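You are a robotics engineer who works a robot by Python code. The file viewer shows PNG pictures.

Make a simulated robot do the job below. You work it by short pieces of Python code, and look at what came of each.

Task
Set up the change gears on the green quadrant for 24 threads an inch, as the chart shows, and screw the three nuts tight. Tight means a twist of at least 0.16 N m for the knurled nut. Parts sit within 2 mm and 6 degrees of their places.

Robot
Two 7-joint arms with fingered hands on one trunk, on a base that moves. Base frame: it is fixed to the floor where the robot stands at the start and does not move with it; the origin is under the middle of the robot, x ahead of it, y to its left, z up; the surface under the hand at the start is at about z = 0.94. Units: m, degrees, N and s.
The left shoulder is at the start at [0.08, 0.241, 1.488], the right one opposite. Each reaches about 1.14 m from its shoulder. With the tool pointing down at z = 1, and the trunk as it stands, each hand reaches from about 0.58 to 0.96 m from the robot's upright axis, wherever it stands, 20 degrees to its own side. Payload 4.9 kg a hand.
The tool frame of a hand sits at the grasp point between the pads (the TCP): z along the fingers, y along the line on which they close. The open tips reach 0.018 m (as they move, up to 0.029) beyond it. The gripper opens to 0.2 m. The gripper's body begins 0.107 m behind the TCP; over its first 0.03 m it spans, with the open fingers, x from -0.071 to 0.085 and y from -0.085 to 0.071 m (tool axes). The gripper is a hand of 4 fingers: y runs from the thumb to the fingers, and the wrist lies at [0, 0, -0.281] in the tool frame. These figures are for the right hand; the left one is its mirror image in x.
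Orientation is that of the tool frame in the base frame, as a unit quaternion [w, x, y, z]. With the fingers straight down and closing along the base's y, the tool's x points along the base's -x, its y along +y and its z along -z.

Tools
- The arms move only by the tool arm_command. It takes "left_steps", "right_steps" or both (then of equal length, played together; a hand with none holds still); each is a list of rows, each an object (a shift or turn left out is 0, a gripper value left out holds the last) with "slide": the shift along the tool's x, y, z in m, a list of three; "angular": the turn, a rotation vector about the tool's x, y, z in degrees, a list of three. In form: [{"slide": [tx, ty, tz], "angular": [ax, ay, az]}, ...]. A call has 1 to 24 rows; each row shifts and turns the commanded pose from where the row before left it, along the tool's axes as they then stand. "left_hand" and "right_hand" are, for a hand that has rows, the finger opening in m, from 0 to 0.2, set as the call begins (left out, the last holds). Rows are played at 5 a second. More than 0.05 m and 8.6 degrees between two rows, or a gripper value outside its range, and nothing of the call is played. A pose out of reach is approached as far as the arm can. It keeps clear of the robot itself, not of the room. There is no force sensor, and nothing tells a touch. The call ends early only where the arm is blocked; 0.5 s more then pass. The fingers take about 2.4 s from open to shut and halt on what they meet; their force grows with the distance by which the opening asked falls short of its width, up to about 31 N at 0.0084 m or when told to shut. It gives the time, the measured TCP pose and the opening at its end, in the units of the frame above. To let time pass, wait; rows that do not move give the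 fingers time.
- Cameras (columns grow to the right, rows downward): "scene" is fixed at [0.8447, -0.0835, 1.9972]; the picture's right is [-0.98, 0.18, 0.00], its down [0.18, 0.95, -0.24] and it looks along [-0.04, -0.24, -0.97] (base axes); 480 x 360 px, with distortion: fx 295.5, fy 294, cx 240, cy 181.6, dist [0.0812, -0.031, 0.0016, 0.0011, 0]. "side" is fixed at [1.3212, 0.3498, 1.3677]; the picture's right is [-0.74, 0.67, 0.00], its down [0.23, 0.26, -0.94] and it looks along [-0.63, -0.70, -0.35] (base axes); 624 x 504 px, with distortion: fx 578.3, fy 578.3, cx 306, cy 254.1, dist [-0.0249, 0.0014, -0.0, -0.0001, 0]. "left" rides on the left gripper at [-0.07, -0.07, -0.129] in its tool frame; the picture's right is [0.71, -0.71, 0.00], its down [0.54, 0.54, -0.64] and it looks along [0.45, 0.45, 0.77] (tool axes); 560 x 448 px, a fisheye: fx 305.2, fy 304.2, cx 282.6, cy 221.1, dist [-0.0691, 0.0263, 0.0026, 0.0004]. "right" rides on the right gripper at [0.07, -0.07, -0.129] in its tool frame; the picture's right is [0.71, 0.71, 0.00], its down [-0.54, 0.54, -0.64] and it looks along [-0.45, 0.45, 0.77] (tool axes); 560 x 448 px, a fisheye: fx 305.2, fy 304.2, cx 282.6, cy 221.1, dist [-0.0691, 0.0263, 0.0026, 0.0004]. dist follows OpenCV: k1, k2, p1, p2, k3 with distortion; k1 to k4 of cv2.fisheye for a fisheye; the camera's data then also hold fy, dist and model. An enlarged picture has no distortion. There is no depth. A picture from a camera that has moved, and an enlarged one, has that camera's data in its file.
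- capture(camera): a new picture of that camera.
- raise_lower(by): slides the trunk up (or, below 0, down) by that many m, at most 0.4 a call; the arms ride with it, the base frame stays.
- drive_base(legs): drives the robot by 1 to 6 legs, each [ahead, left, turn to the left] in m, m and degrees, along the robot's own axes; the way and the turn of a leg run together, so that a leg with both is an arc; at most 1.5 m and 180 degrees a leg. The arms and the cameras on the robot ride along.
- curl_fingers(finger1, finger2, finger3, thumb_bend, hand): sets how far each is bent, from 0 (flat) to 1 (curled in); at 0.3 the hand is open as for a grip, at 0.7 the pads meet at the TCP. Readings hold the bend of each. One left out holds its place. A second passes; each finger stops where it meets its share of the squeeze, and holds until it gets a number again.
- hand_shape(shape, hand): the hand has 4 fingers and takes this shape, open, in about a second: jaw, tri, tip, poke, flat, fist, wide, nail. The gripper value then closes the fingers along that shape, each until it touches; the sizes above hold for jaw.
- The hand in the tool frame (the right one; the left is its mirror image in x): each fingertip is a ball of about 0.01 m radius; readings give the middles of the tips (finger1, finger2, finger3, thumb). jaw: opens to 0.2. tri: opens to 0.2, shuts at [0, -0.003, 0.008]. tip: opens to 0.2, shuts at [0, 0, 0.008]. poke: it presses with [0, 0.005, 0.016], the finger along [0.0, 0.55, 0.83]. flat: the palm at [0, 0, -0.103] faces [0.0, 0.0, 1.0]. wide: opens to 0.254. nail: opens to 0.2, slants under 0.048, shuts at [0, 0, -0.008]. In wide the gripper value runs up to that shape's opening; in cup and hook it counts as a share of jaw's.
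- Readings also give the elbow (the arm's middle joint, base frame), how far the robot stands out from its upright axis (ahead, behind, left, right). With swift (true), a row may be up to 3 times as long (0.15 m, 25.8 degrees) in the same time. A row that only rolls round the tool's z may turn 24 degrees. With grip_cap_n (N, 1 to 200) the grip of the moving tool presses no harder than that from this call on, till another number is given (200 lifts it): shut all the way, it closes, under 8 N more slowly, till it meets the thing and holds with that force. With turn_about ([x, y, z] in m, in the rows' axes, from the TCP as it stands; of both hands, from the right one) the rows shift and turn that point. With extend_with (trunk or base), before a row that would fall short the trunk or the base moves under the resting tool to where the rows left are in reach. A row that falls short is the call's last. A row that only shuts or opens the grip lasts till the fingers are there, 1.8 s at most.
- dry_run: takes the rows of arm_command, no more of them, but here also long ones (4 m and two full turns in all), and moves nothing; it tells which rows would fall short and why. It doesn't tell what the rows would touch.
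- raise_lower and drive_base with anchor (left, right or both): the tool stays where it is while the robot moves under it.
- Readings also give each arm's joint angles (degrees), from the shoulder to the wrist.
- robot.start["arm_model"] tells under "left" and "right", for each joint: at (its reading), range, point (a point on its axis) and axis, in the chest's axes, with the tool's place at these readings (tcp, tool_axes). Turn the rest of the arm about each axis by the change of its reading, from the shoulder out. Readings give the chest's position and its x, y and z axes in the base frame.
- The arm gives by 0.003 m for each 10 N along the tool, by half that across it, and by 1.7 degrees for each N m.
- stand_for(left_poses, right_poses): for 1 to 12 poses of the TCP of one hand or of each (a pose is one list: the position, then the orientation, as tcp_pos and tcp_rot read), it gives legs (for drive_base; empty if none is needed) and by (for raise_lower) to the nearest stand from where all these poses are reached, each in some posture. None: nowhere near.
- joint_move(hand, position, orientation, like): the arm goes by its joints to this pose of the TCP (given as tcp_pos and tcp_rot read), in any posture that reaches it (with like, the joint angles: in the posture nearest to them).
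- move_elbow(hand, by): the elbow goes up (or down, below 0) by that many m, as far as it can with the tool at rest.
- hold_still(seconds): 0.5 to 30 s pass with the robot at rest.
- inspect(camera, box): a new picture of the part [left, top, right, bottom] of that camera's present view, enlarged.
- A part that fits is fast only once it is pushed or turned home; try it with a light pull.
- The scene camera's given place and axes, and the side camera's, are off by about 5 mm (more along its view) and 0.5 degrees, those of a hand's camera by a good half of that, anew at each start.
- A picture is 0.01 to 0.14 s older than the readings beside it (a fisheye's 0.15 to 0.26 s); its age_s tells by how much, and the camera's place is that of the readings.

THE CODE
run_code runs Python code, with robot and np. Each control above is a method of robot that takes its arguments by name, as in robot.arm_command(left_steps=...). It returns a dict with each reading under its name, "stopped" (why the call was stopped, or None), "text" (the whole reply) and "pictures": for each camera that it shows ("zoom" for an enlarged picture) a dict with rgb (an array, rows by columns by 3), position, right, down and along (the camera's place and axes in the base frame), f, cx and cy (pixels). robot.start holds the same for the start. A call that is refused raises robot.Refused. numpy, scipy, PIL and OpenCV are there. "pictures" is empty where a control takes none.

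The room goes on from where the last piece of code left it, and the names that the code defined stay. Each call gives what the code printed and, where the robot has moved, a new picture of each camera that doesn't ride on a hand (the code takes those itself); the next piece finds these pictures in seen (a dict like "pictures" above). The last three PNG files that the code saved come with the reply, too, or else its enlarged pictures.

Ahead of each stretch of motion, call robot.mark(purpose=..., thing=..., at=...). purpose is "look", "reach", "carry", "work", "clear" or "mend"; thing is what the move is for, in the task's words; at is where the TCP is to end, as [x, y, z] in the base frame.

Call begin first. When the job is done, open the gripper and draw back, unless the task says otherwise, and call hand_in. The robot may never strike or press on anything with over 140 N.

Request:
begin()

```text
The code runs in /workdir/runs/start0.
time: 0.0
left_tcp_pos: [0.4956, -0.0557, 1.2861]
left_tcp_rot: [-0.001, -0.001, 1.0, 0.001]
left_width: 0.1998
left_shape: jaw
left_bend: [0.3, 0.3, 0.3, 0.3]
left_fingertips: [[-0.1099, -0.0003, 0.0082], [-0.0006, 0.1104, 0.008], [0.1098, -0.0004, 0.0079], [0.0, -0.1101, 0.0076]]
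left_joint angles: [21.3, 99.1, -85.0, 118.8, -79.8, 89.9, 8.0]
left_elbow: [0.5029, 0.3638, 1.5595]
right_tcp_pos: [0.4912, -0.6483, 1.2061]
right_tcp_rot: [0.002, 0.0, 1.0, 0.001]
right_width: 0.1999
right_shape: jaw
right_bend: [0.3, 0.3, 0.3, 0.3]
right_fingertips: [[0.1092, 0.0002, 0.008], [-0.0007, 0.1087, 0.0079], [-0.1089, 0.0001, 0.0074], [-0.0002, -0.1104, 0.0074]]
right_joint angles: [-88.2, -66.4, 110.9, 108.1, 71.8, -115.4, -82.3]
right_elbow: [0.1071, -0.6581, 1.3236]
trunk travel left (down, up): [-0.506, 0.334]
robot x, y, heading: [0.0044, 0.0019, 0.1]
stands out: [0.616, 0.3, 0.422, 0.77]
chest position: [0.005, -0.0029, 1.4876]
chest axes: [[1.0, 0.0, -0.0037], [0.0, 1.0, 0.0024], [0.0037, -0.0024, 1.0]]
at 0 s; pictures: scene, side
```

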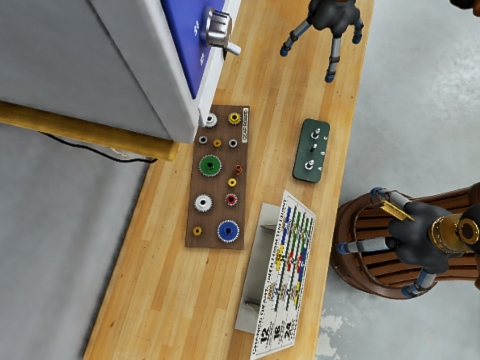

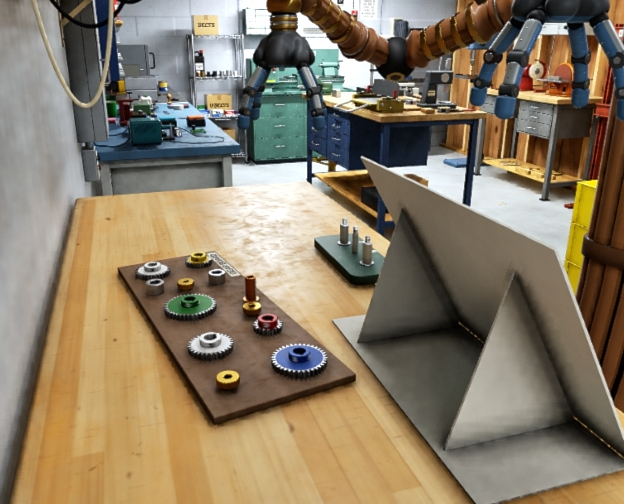

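```python
from PIL import Image
import cv2
print(robot.start.keys())
r=robot.inspect(camera="scene", box=[235,185,335,360])
print(r['text'])
Image.fromarray(r['pictures']['zoom']['rgb']).rotate(90,expand=True).save('chart.png')
r2=robot.inspect(camera="scene", box=[170,95,270,255])
Image.fromarray(r2['pictures']['zoom']['rgb']).save('board.png')
r3=robot.inspect(camera="scene", box=[280,110,350,190])
Image.fromarray(r3['pictures']['zoom']['rgb']).save('quad.png')
print({k:v for k,v in r3['pictures']['zoom'].items() if k!='rgb'})
```

```text
dict_keys(['stopped', 'text', 'time', 'left_tcp_pos', 'left_tcp_rot', 'left_width', 'left_shape', 'left_bend', 'left_fingertips', 'left_joint angles', 'left_elbow', 'right_tcp_pos', 'right_tcp_rot', 'right_width', 'right_shape', 'right_bend', 'right_fingertips', 'right_joint angles', 'right_elbow', 'trunk travel left (down, up)', 'robot x, y, heading', 'stands out', 'chest position', 'chest axes', 'pictures', 'arm_model'])
2.09 times; it has an f, cx and cy of its own
{'position': array([ 0.8447, -0.0835,  1.9972]), 'right': array([-0.9827,  0.185 ,  0.    ]), 'down': array([ 0.1796,  0.954 , -0.2401]), 'along': array([-0.0444, -0.236 , -0.9707]), 'f': 1323.3, 'cx': -92.5, 'cy': 320.6, 'age_s': 0.089}
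at 0 s; pictures: chart.png, board.png, quad.png
```

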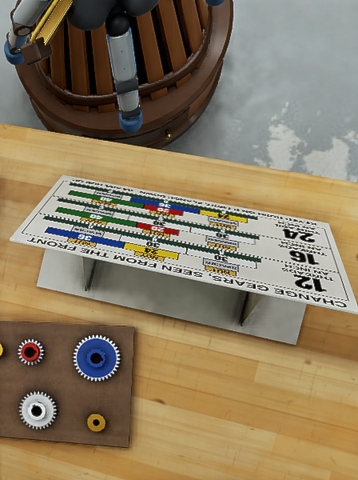

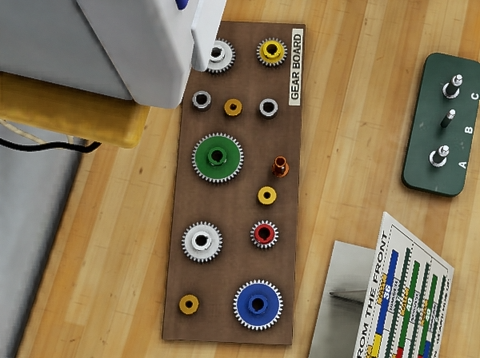

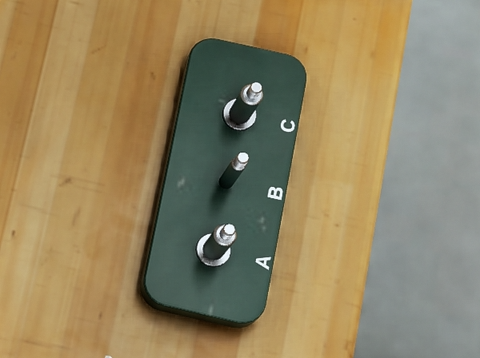

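```python
for c in ['left','right']:
    r=robot.capture(camera=c)
    p=r['pictures'][c]
    print(c,{k:v for k,v in p.items() if k!='rgb'})
    Image.fromarray(p['rgb']).save(c+'.png')
r=robot.inspect(camera="scene", box=[255,250,315,330])
print(r['text'])
im=Image.fromarray(r['pictures']['zoom']['rgb']).rotate(-90,expand=True)
im=im.resize((im.width*2,im.height*2),Image.LANCZOS); im.save('chart.png')
print(robot.start['arm_model'])
```

```text
left {'position': array([ 0.5631, -0.126 ,  1.4149]), 'right': array([-7.074e-01, -7.068e-01, -1.000e-04]), 'down': array([-0.5403,  0.5408,  0.6446]), 'along': array([-0.4556,  0.4561, -0.7645]), 'f': 305.2, 'cx': 282.6, 'cy': 221.1, 'fy': 304.2, 'dist': array([-0.0691,  0.0263,  0.0026,  0.0004]), 'model': 'fisheye', 'age_s': 0.217}
right {'position': array([ 0.4199, -0.7191,  1.3351]), 'right': array([-0.7064,  0.7079, -0.0011]), 'down': array([0.5402, 0.5402, 0.6452]), 'along': array([ 0.4572,  0.4552, -0.764 ]), 'f': 305.2, 'cx': 282.6, 'cy': 221.1, 'fy': 304.2, 'dist': array([-0.0691,  0.0263,  0.0026,  0.0004]), 'model': 'fisheye', 'age_s': 0.22}
4.59 times; it has an f, cx and cy of its own
{'left': {'at': [21.28, 99.06, -84.99, 118.8, -79.8, 89.95, 7.99], 'range': [[-107.0, 107.0], [-66.0, 124.0], [-147.0, 147.0], [2.0, 147.0], [-164.0, 164.0], [-115.0, 115.0], [-172.0, 172.0]], 'point': [[0.0741, 0.2448, 0.1102], [0.0745, 0.2445, -0.0002], [0.1979, 0.2926, 0.0213], [0.5002, 0.3663, 0.0751], [0.5223, 0.2299, 0.0829], [0.4836, -0.0482, 0.0833], [0.484, -0.0484, 0.0133]], 'axis': [[-0.0037, 0.0024, 1.0], [0.3628, -0.9318, 0.0036], [-0.9196, -0.3587, -0.16], [0.1815, -0.0267, -0.983], [0.1378, 0.9905, -0.0015], [0.9904, -0.1378, 0.0064], [-0.006, 0.0033, 1.0]], 'slides': [False, False, False, False, False, False, False],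 'tcp': [0.4853, -0.0491, -0.1974], 'tool_axes': [[-1.0, -0.0012, -0.006], [-0.0012, 1.0, -0.0033], [0.006, -0.0033, -1.0]]}, 'right': {'at': [-88.22, -66.4, 110.87, 108.09, 71.82, -115.39, -82.3], 'range': [[-107.0, 107.0], [-66.0, 124.0], [-147.0, 147.0], [2.0, 147.0], [-164.0, 164.0], [-115.0, 115.0], [-172.0, 172.0]], 'point': [[0.0741, -0.2371, 0.1113], [0.0745, -0.2374, 0.001], [0.0709, -0.3604, -0.0524], [0.1009, -0.6545, -0.1634], [0.2294, -0.6766, -0.117], [0.4795, -0.6422, 0.0058], [0.4802, -0.6425, -0.0642]], 'axis': [[0.0037, -0.0024, -1.0], [0.9995, -0.031, 0.0038], [-0.027, -0.9169, -0.3983], [-0.3708, -0.3608, 0.8557], [0.8908, 0.1224, 0.4376], [0.1338, -0.991, 0.0048], [0.0104, -0.0034, -0.9999]], 'slides': [False, False, False, False, False, False, False], 'tcp': [0.4824, -0.6432, -0.2749], 'tool_axes': [[-0.9999, 0.0002, -0.0104], [0.0002, 1.0, -0.0034], [0.0104, -0.0034, -0.9999]]}}
at 0 s; pictures: left.png, right.png, chart.png
```

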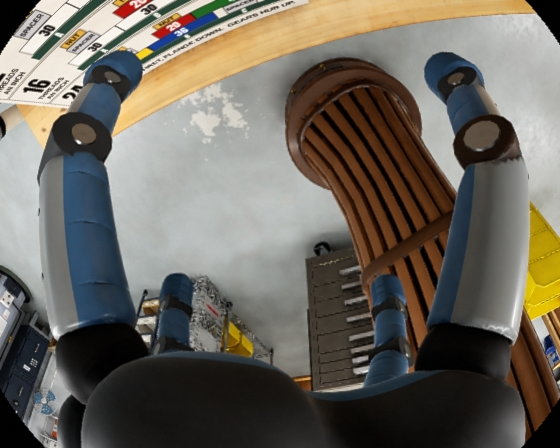

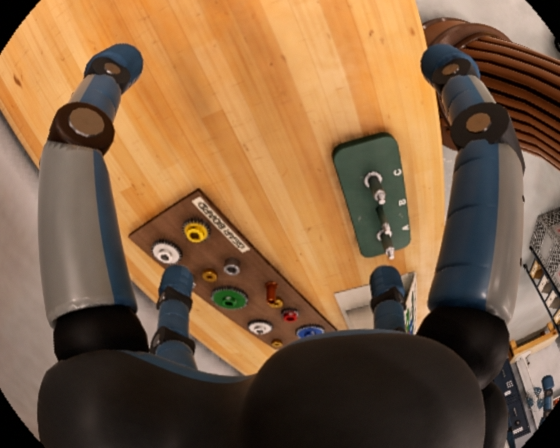

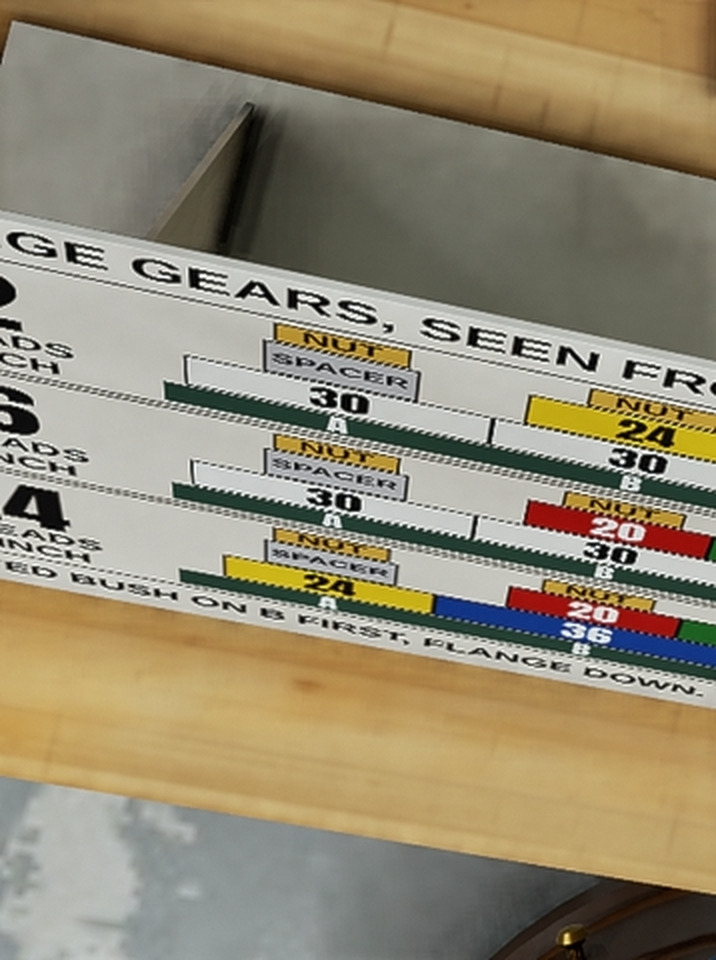

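```python
def zoom(cam,box,name=None,rot=0,scale=1):
    r=robot.inspect(camera=cam, box=[int(b) for b in box])
    p=r['pictures']['zoom']
    if name:
        im=Image.fromarray(p['rgb'])
        if rot: im=im.rotate(rot,expand=True)
        if scale!=1: im=im.resize((int(im.width*scale),int(im.height*scale)),Image.LANCZOS)
        im.save(name)
    return p
p=zoom('scene',[265,190,325,250],'c1.png',-90,2)
p=zoom('scene',[245,300,305,360],'c2.png',-90,2)
p=zoom('left',[130,0,330,80],'c3.png',0,2)
```

```text
at 0 s; pictures: c1.png, c2.png, c3.png
```

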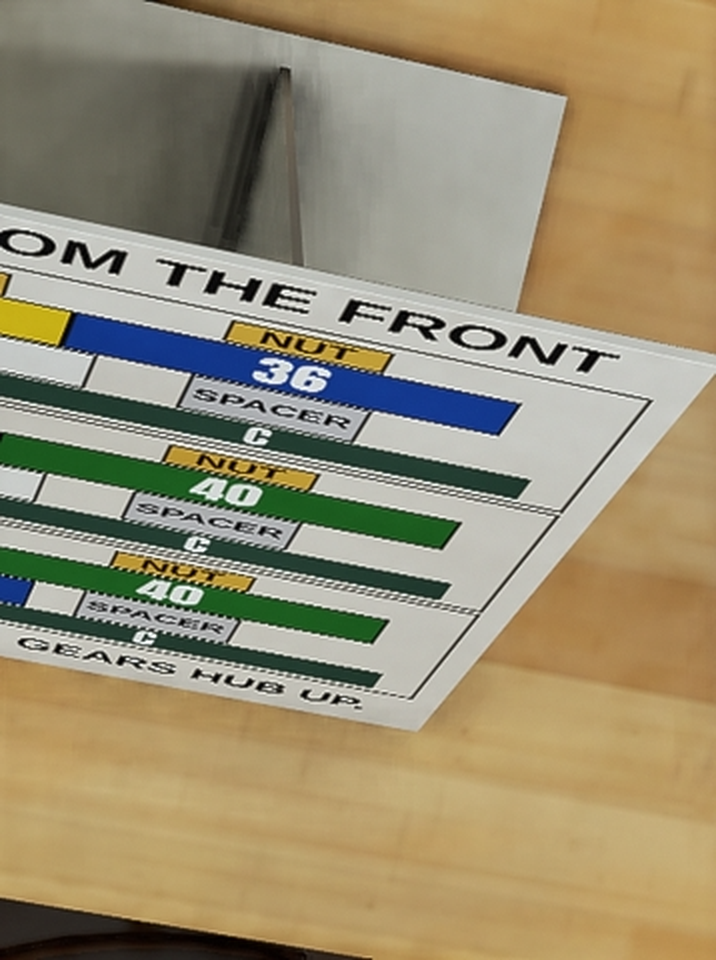

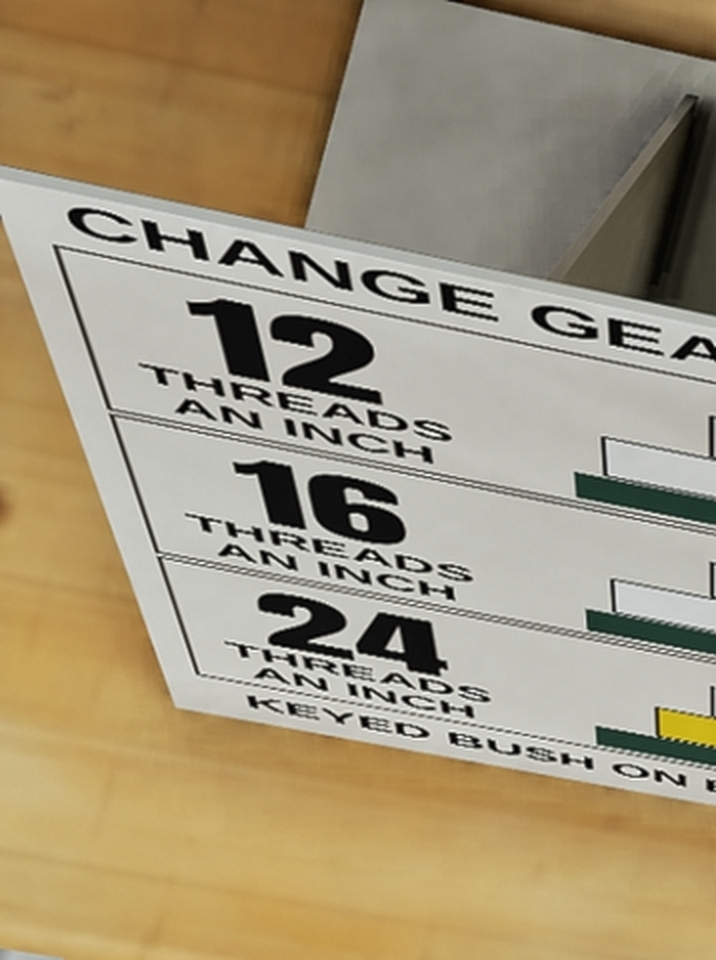

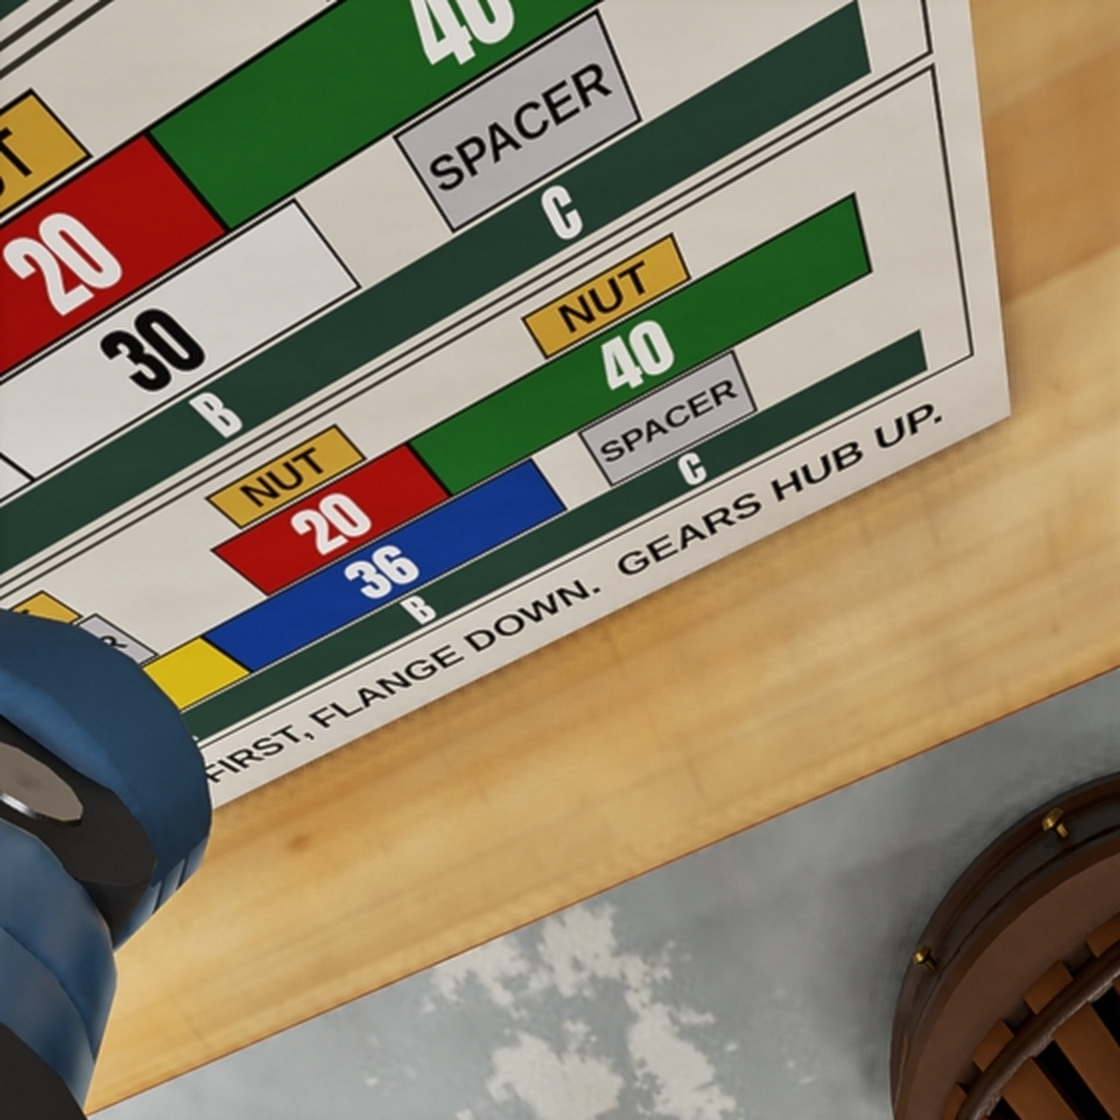

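```python
Z={}
Z['s_quad']=zoom('side',[305,205,409,289],'c1.png',0,2)
Z['s_b1']=zoom('side',[125,235,229,319],'c2.png',0,2)
Z['s_b2']=zoom('side',[225,265,329,385],'c3.png',0,2)
```

```text
at 0 s; pictures: c1.png, c2.png, c3.png
```

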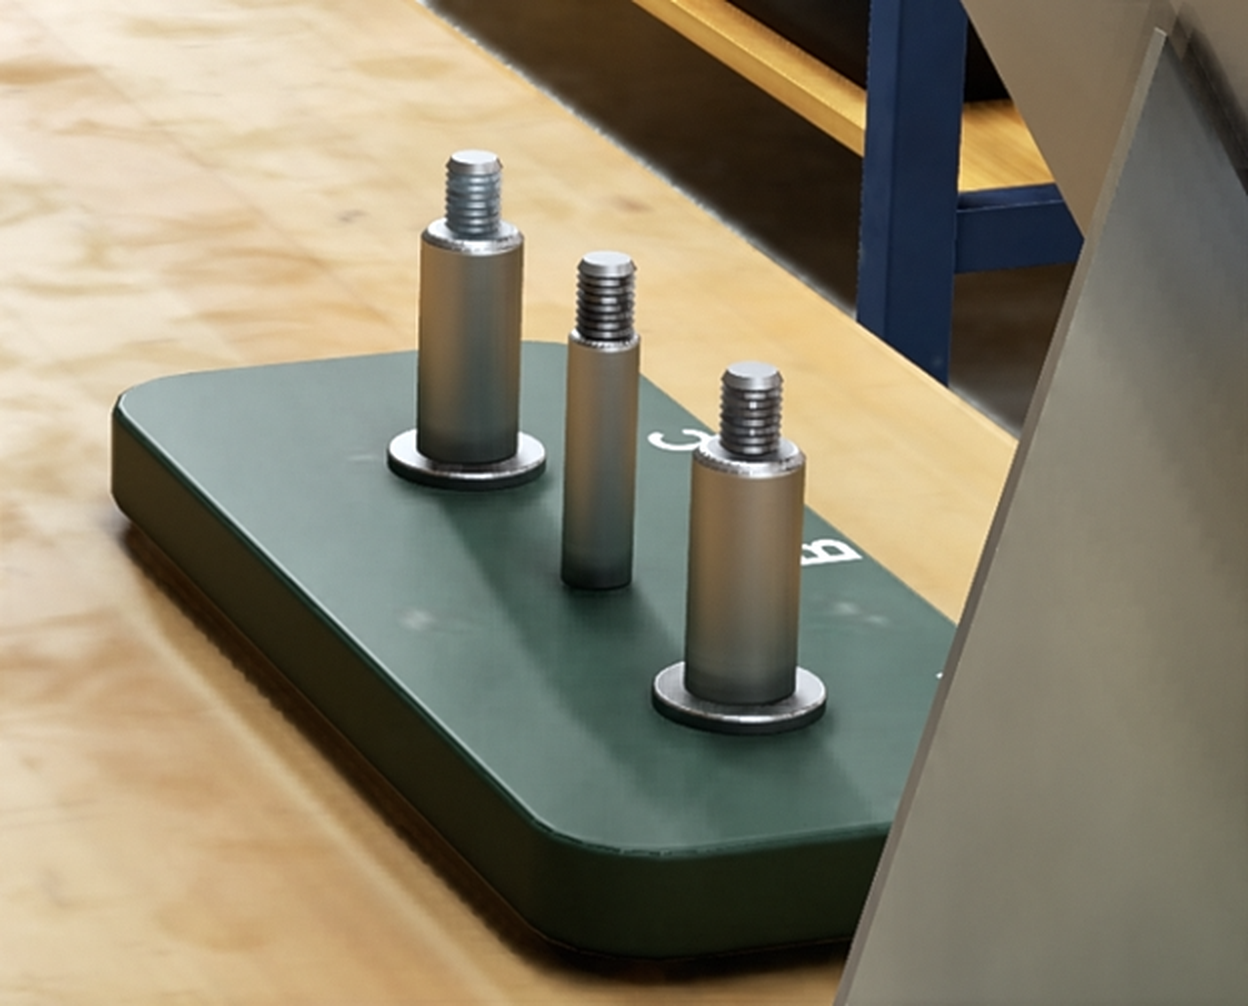

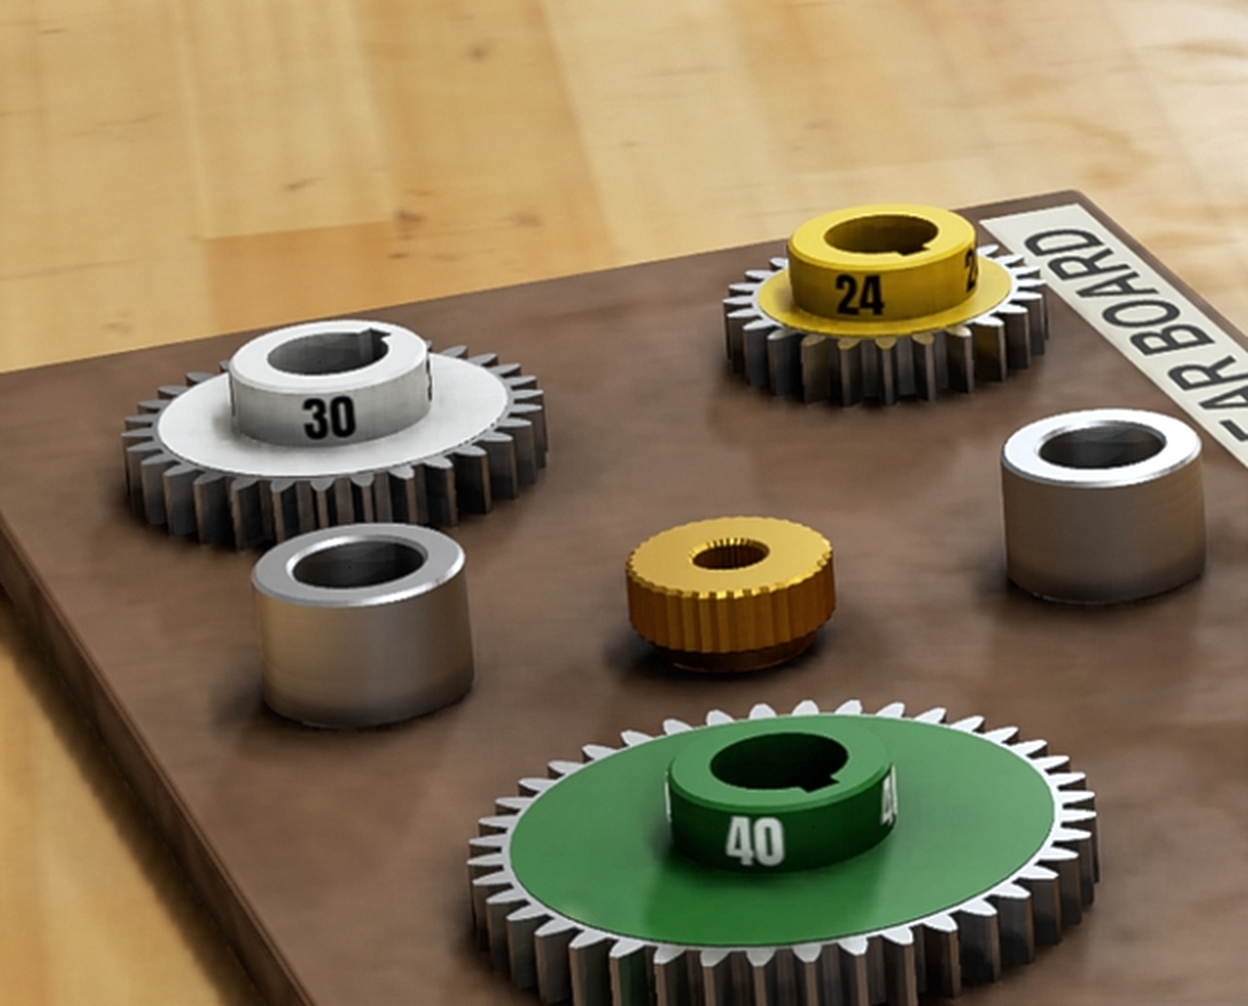

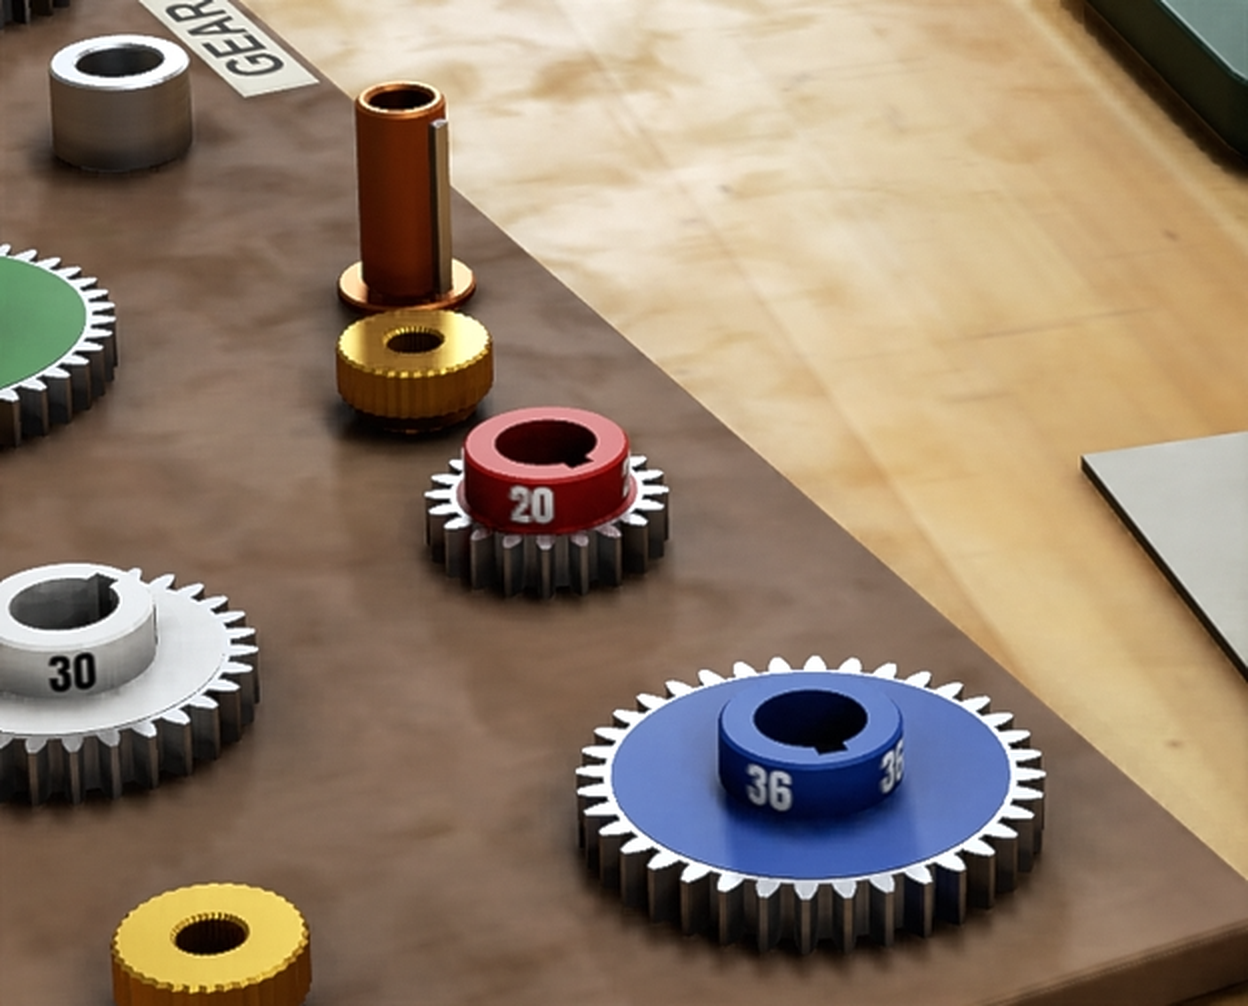

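```python
Z['r_quad']=zoom('right',[335,160,425,265],'c1.png',0,2)
Z['t_quad']=zoom('scene',[285,120,345,180],'c2.png',0,2.5)
Z['r_b']=zoom('right',[150,200,330,350],'c3.png',0,2)
```

```text
at 0 s; pictures: c1.png, c2.png, c3.png
```

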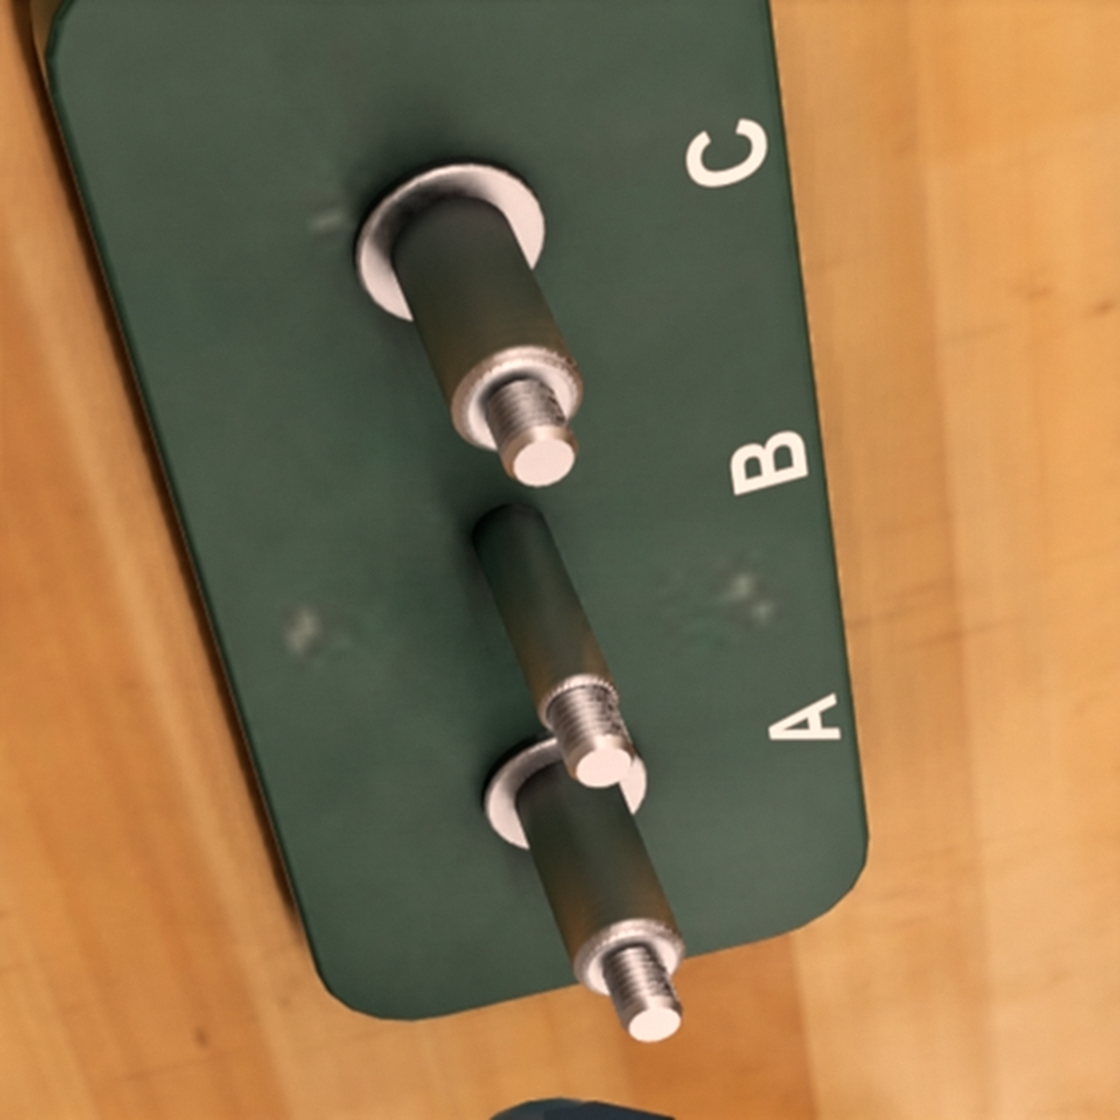

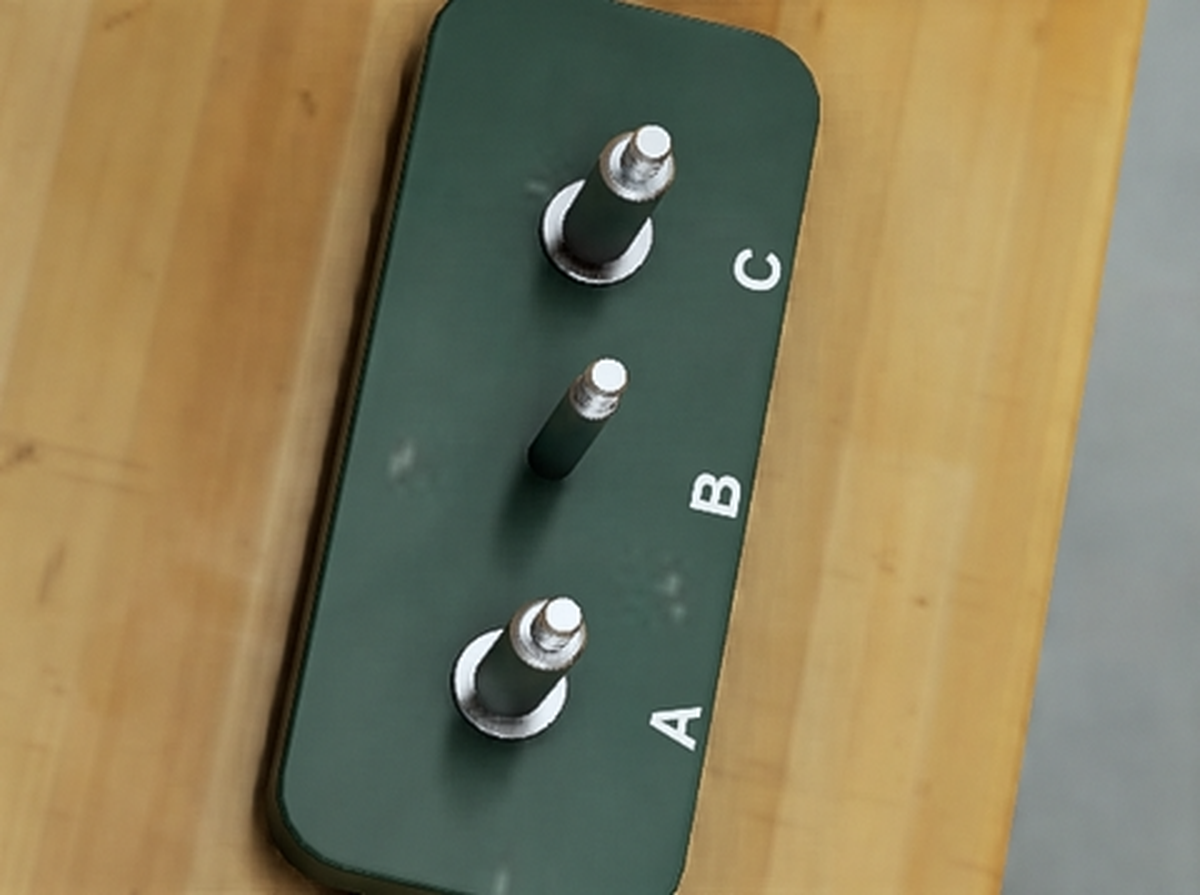

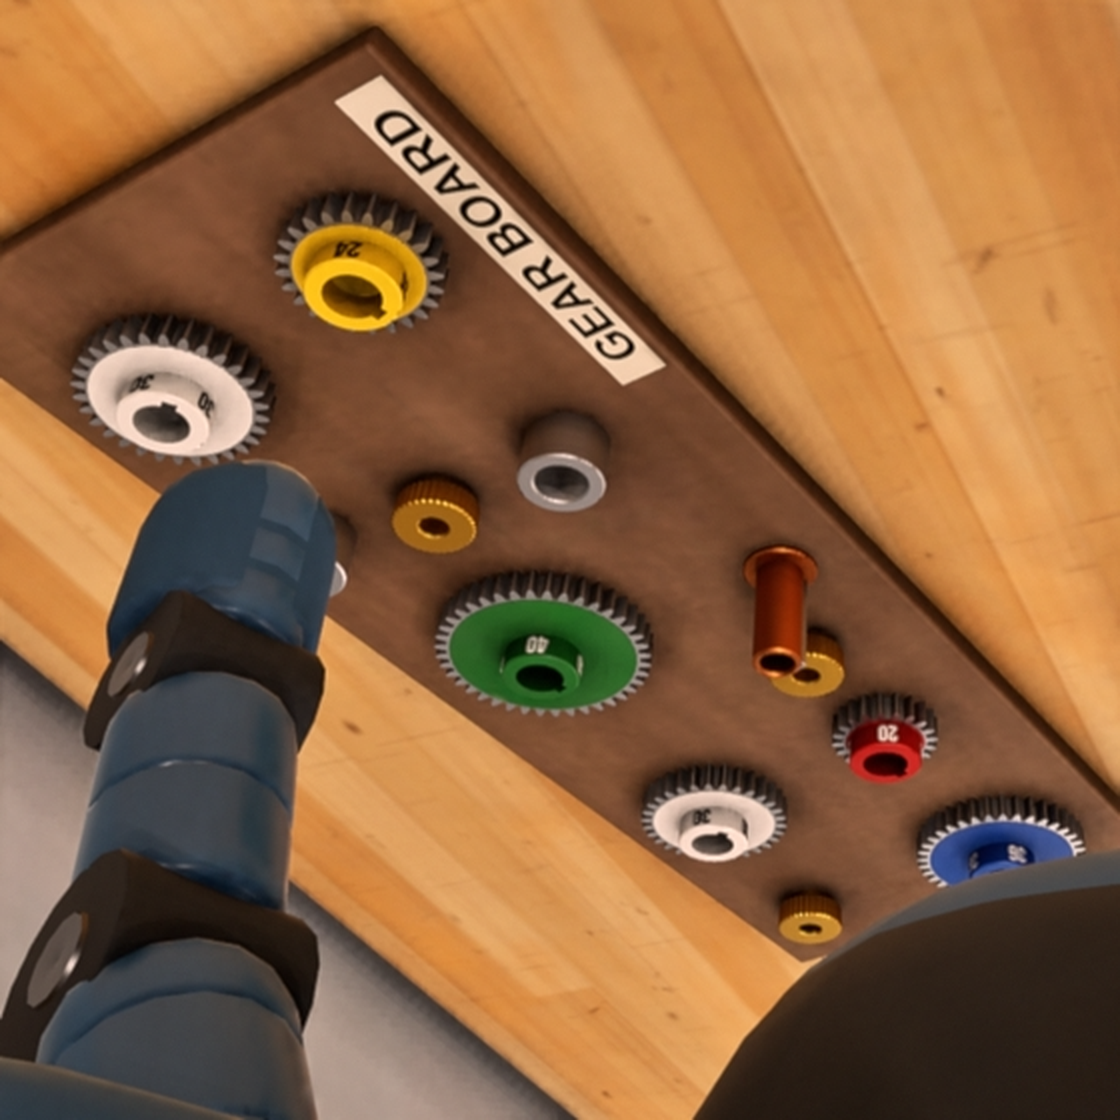

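```python
import numpy as np
from scipy.spatial.transform import Rotation as Rot
from scipy.optimize import least_squares
np.set_printoptions(precision=4,suppress=True,linewidth=160)
def ray(p,u,v,s=1):
    u=(u+0.5)/s-0.5; v=(v+0.5)/s-0.5
    d=p['along']+p['right']*(u-p['cx'])/p['f']+p['down']*(v-p['cy'])/p['f']
    return np.array(p['position']),d/np.linalg.norm(d)
def tri(rays):
    A=np.zeros((3,3));b=np.zeros(3)
    for o,d in rays:
        M=np.eye(3)-np.outer(d,d);A+=M;b+=M@o
    X=np.linalg.solve(A,b)
    return X,[round(1000*np.linalg.norm(np.cross(X-o,d)),1) for o,d in rays]
def proj(p,X):
    X=np.atleast_2d(X)-p['position']
    z=X@p['along']
    return np.stack([p['cx']+p['f']*(X@p['right'])/z,p['cy']+p['f']*(X@p['down'])/z],-1)
for k in Z: print(k,Z[k]['rgb'].shape,{a:b for a,b in Z[k].items() if a!='rgb'})
for n,s,r,t in [('C',(473,157),(544,462),(652,143)),('B',(606,258),(603,767),(608,375)),('A',(751,369),(654,1024),(563,615))]:
    print(n,tri([ray(Z['s_quad'],*s,2),ray(Z['r_quad'],*r,2),ray(Z['t_quad'],*t,2.5)]))
Z['t_b1']=zoom('scene',[190,100,250,160],'c1.png',0,2.5)
Z['t_b2']=zoom('scene',[190,150,250,210],'c2.png',0,2.5)
Z['t_b3']=zoom('scene',[188,188,248,248],'c3.png',0,2.5)
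```

```text
s_quad (503, 624, 3) {'position': array([1.3212, 0.3498, 1.3677]), 'right': array([-0.7437,  0.6685,  0.    ]), 'down': array([ 0.2317,  0.2577, -0.938 ]), 'along': array([-0.6271, -0.6976, -0.3466]), 'f': 3461.4, 'cx': 6.3, 'cy': 293.8, 'age_s': 0.105}
s_b1 (503, 624, 3) {'position': array([1.3212, 0.3498, 1.3677]), 'right': array([-0.7437,  0.6685,  0.    ]), 'down': array([ 0.2317,  0.2577, -0.938 ]), 'along': array([-0.6271, -0.6976, -0.3466]), 'f': 3454.6, 'cx': 1084.3, 'cy': 114.4, 'age_s': 0.105}
s_b2 (503, 624, 3) {'position': array([1.3212, 0.3498, 1.3677]), 'right': array([-0.7437,  0.6685,  0.    ]), 'down': array([ 0.2317,  0.2577, -0.938 ]), 'along': array([-0.6271, -0.6976, -0.3466]), 'f': 2418.2, 'cx': 433.4, 'cy': -45.5, 'age_s': 0.105}
r_quad (560, 560, 3) {'position': array([ 0.4199, -0.7191,  1.3351]), 'right': array([-0.7064,  0.7079, -0.0011]), 'down': array([0.5402, 0.5402, 0.6452]), 'along': array([ 0.4572,  0.4552, -0.764 ]), 'f': 1455.8, 'cx': -226.3, 'cy': 326.9, 'age_s': 0.22}
t_quad (358, 480, 3) {'position': array([ 0.8447, -0.0835,  1.9972]), 'right': array([-0.9827,  0.185 ,  0.    ]), 'down': array([ 0.1796,  0.954 , -0.2401]), 'along': array([-0.0444, -0.236 , -0.9707]), 'f': 1765.0, 'cx': -204.2, 'cy': 367.9, 'age_s': 0.089}
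r_b (560, 560, 3) {'position': array([ 0.4199, -0.7191,  1.3351]), 'right': array([-0.7064,  0.7079, -0.0011]), 'down': array([0.5402, 0.5402, 0.6452]), 'along': array([ 0.4572,  0.4552, -0.764 ]), 'f': 821.9, 'cx': 420.6, 'cy': 105.6, 'age_s': 0.22}
C (array([ 0.4903, -0.458 ,  1.019 ]), [np.float64(2.6), np.float64(1.5), np.float64(1.6)])
B (array([ 0.5149, -0.403 ,  1.0185]), [np.float64(2.8), np.float64(1.8), np.float64(1.5)])
A (array([ 0.5396, -0.3477,  1.0179]), [np.float64(2.8), np.float64(2.0), np.float64(1.5)])
at 0 s; pictures: c1.png, c2.png, c3.png
```

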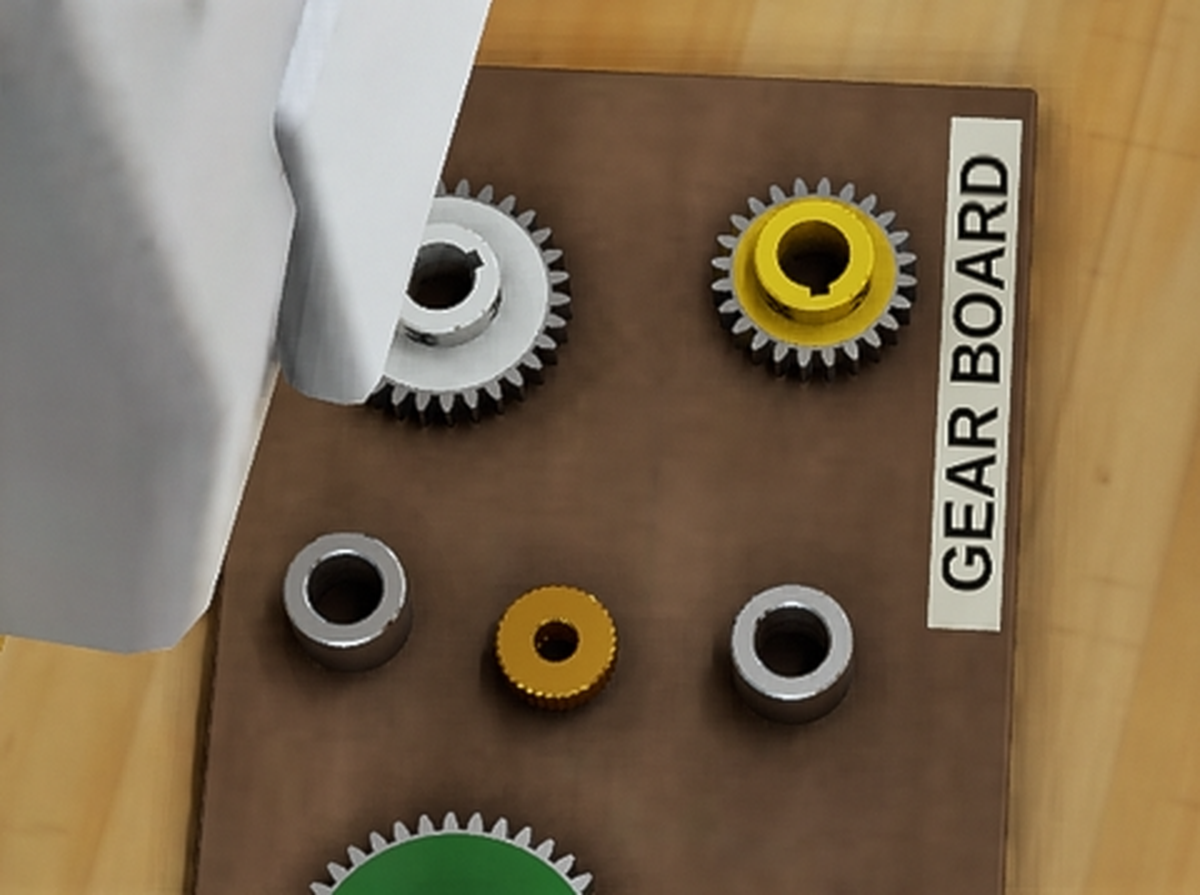

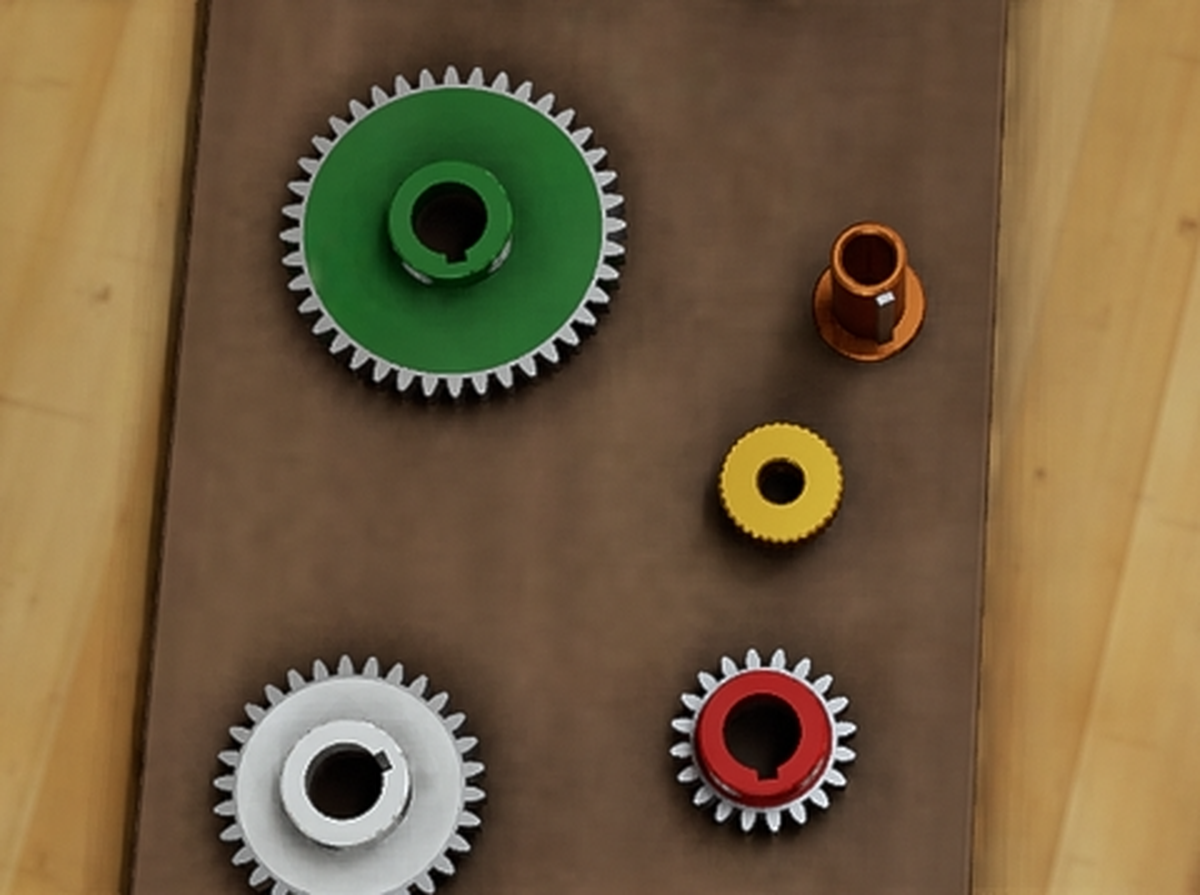

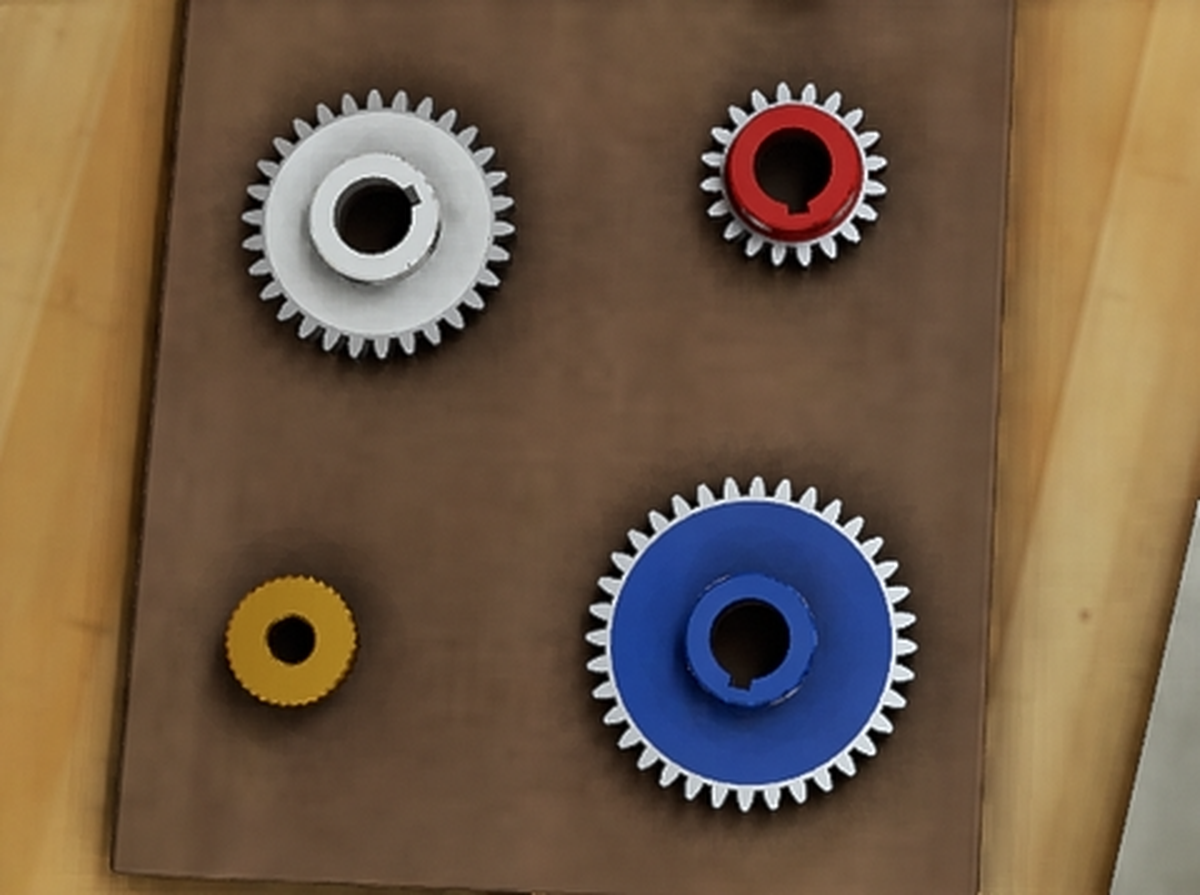

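```python
obs=[]
def add(key,s,d):
    for n,(u,v) in d.items(): obs.append((n,key,(u+0.5)/s-0.5,(v+0.5)/s-0.5))
add('s_quad',2,dict(C=(473,157),B=(606,258),A=(751,369)))
add('r_quad',2,dict(C=(544,462),B=(603,767),A=(654,1024)))
add('t_quad',2.5,dict(C=(652,143),B=(608,375),A=(563,615)))
add('t_b1',2.5,dict(g24=(813,254),sp1=(345,587),n1=(556,641),sp2=(792,642)))
add('t_b2',2.5,dict(g40=(450,220),bush=(869,258),n2=(780,482),g20=(761,731),g30b=(343,781)))
add('t_b3',2.5,dict(n3=(291,640),g36=(750,638),g30b=(373,216),g20=(793,167)))
add('s_b1',2,dict(g24=(882,234),g30a=(328,353),sp1=(358,563),n1=(730,553),sp2=(1101,444),g40=(780,761)))
add('s_b2',2,dict(sp2=(119,60),bush=(401,97),n2=(415,339),g20=(546,441),g36=(810,718),n3=(211,933),g30b=(64,602)))
add('r_b',2,dict(g24=(353,294),g30a=(161,423),n1=(434,524),sp2=(562,481),g40=(540,677),bush=(777,661),n2=(806,673),g20=(885,762),g30b=(712,844),n3=(811,928)))
names=sorted({o[0] for o in obs})
def corr(p,c):
    R=np.stack([p['right'],p['down'],p['along']],1)
    U,_,Vt=np.linalg.svd(R);R=U@Vt
    R2=R@Rot.from_rotvec(c[3:]).as_matrix()
    q=dict(p);q['position']=np.array(p['position'])+R@c[:3];q['right'],q['down'],q['along']=R2.T
    return q
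X0=np.array([tri([ray(Z[k],u,v) for n2,k,u,v in obs if n2==n])[0] for n in names])
cams=['s','t','r']
def res(x):
    C=x[:18].reshape(3,6);X=x[18:].reshape(-1,3);out=[]
    for n,k,u,v in obs:
        p=corr(Z[k],C[cams.index(k[0])]);out+=list((proj(p,X[names.index(n)])[0]-[u,v])/0.5)
    for i,sc in enumerate([1,1,0.5]):
        out+=list(C[i,:3]/(0.004*sc))+list(C[i,3:]/(np.radians(0.4)*sc))
    g=lambda n:X[names.index(n)]
    for a,b in [('A','B'),('A','C'),('g24','g36'),('g24','g40'),('g24','g20'),('g24','g30a'),('g24','g30b'),('n1','n2'),('n1','n3'),('sp1','sp2')]:
        out.append((g(a)[2]-g(b)[2])/0.0001)
    for a,b in [('A','B'),('B','C')]: out.append((np.linalg.norm(g(a)-g(b))-0.06)/0.0002)
    return np.array(out)
s=least_squares(res,np.r_[np.zeros(18),X0.ravel()],x_scale=0.001)
CC=dict(zip(cams,s.x[:18].reshape(3,6)));P=dict(zip(names,s.x[18:].reshape(-1,3)))
for c in CC: print(c,CC[c][:3]*1000,np.degrees(CC[c][3:]))
for n in P: print(n,P[n],np.linalg.norm(P[n][:2]))
print(np.sqrt(np.mean(s.fun[:2*len(obs)]**2))*0.5)
Z['s_hand']=zoom('side',[225,0,345,140],'c1.png',0,2)
Z['s_box']=zoom('side',[0,0,200,200],'c2.png',0,1.5)
Z['t_box']=zoom('scene',[130,0,270,170],'c3.png',0,2)
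```

```text
s [-0.9934 -0.3189  0.2801] [-0.1629 -0.0407 -0.1664]
t [ 1.6427 -1.3055  8.0152] [-0.1471 -0.0052  0.0576]
r [ 0.363   1.9133 -0.762 ] [-0.3744 -0.021  -0.0708]
A [ 0.5425 -0.345   1.0188] 0.6428943529981903
B [ 0.5179 -0.3999  1.0188] 0.6543290920219149
C [ 0.4932 -0.4548  1.0188] 0.6709043597491869
bush [ 0.7943 -0.3781  0.9946] 0.8797474528183238
g20 [ 0.8394 -0.2752  0.9719] 0.8833795075081463
g24 [ 0.7711 -0.58    0.9719] 0.9648655694118541
g30a [ 0.8646 -0.5913  0.9719] 1.0474327430795443
g30b [ 0.9379 -0.2818  0.9719] 0.9792997164486857
g36 [ 0.8687 -0.1692  0.9718] 0.8850084071838926
g40 [ 0.8913 -0.413   0.9718] 0.9823185680731357
n1 [ 0.8518 -0.493   0.9657] 0.9842001799575004
n2 [ 0.824  -0.3356  0.9657] 0.8896723657709305
n3 [ 0.9723 -0.1889  0.9657] 0.9904763622709483
sp1 [ 0.9007 -0.5139  0.9715] 1.0369471598679718
sp2 [ 0.795  -0.4799  0.9716] 0.928599593928888
0.26582636663563125
at 0 s; pictures: c1.png, c2.png, c3.png
```

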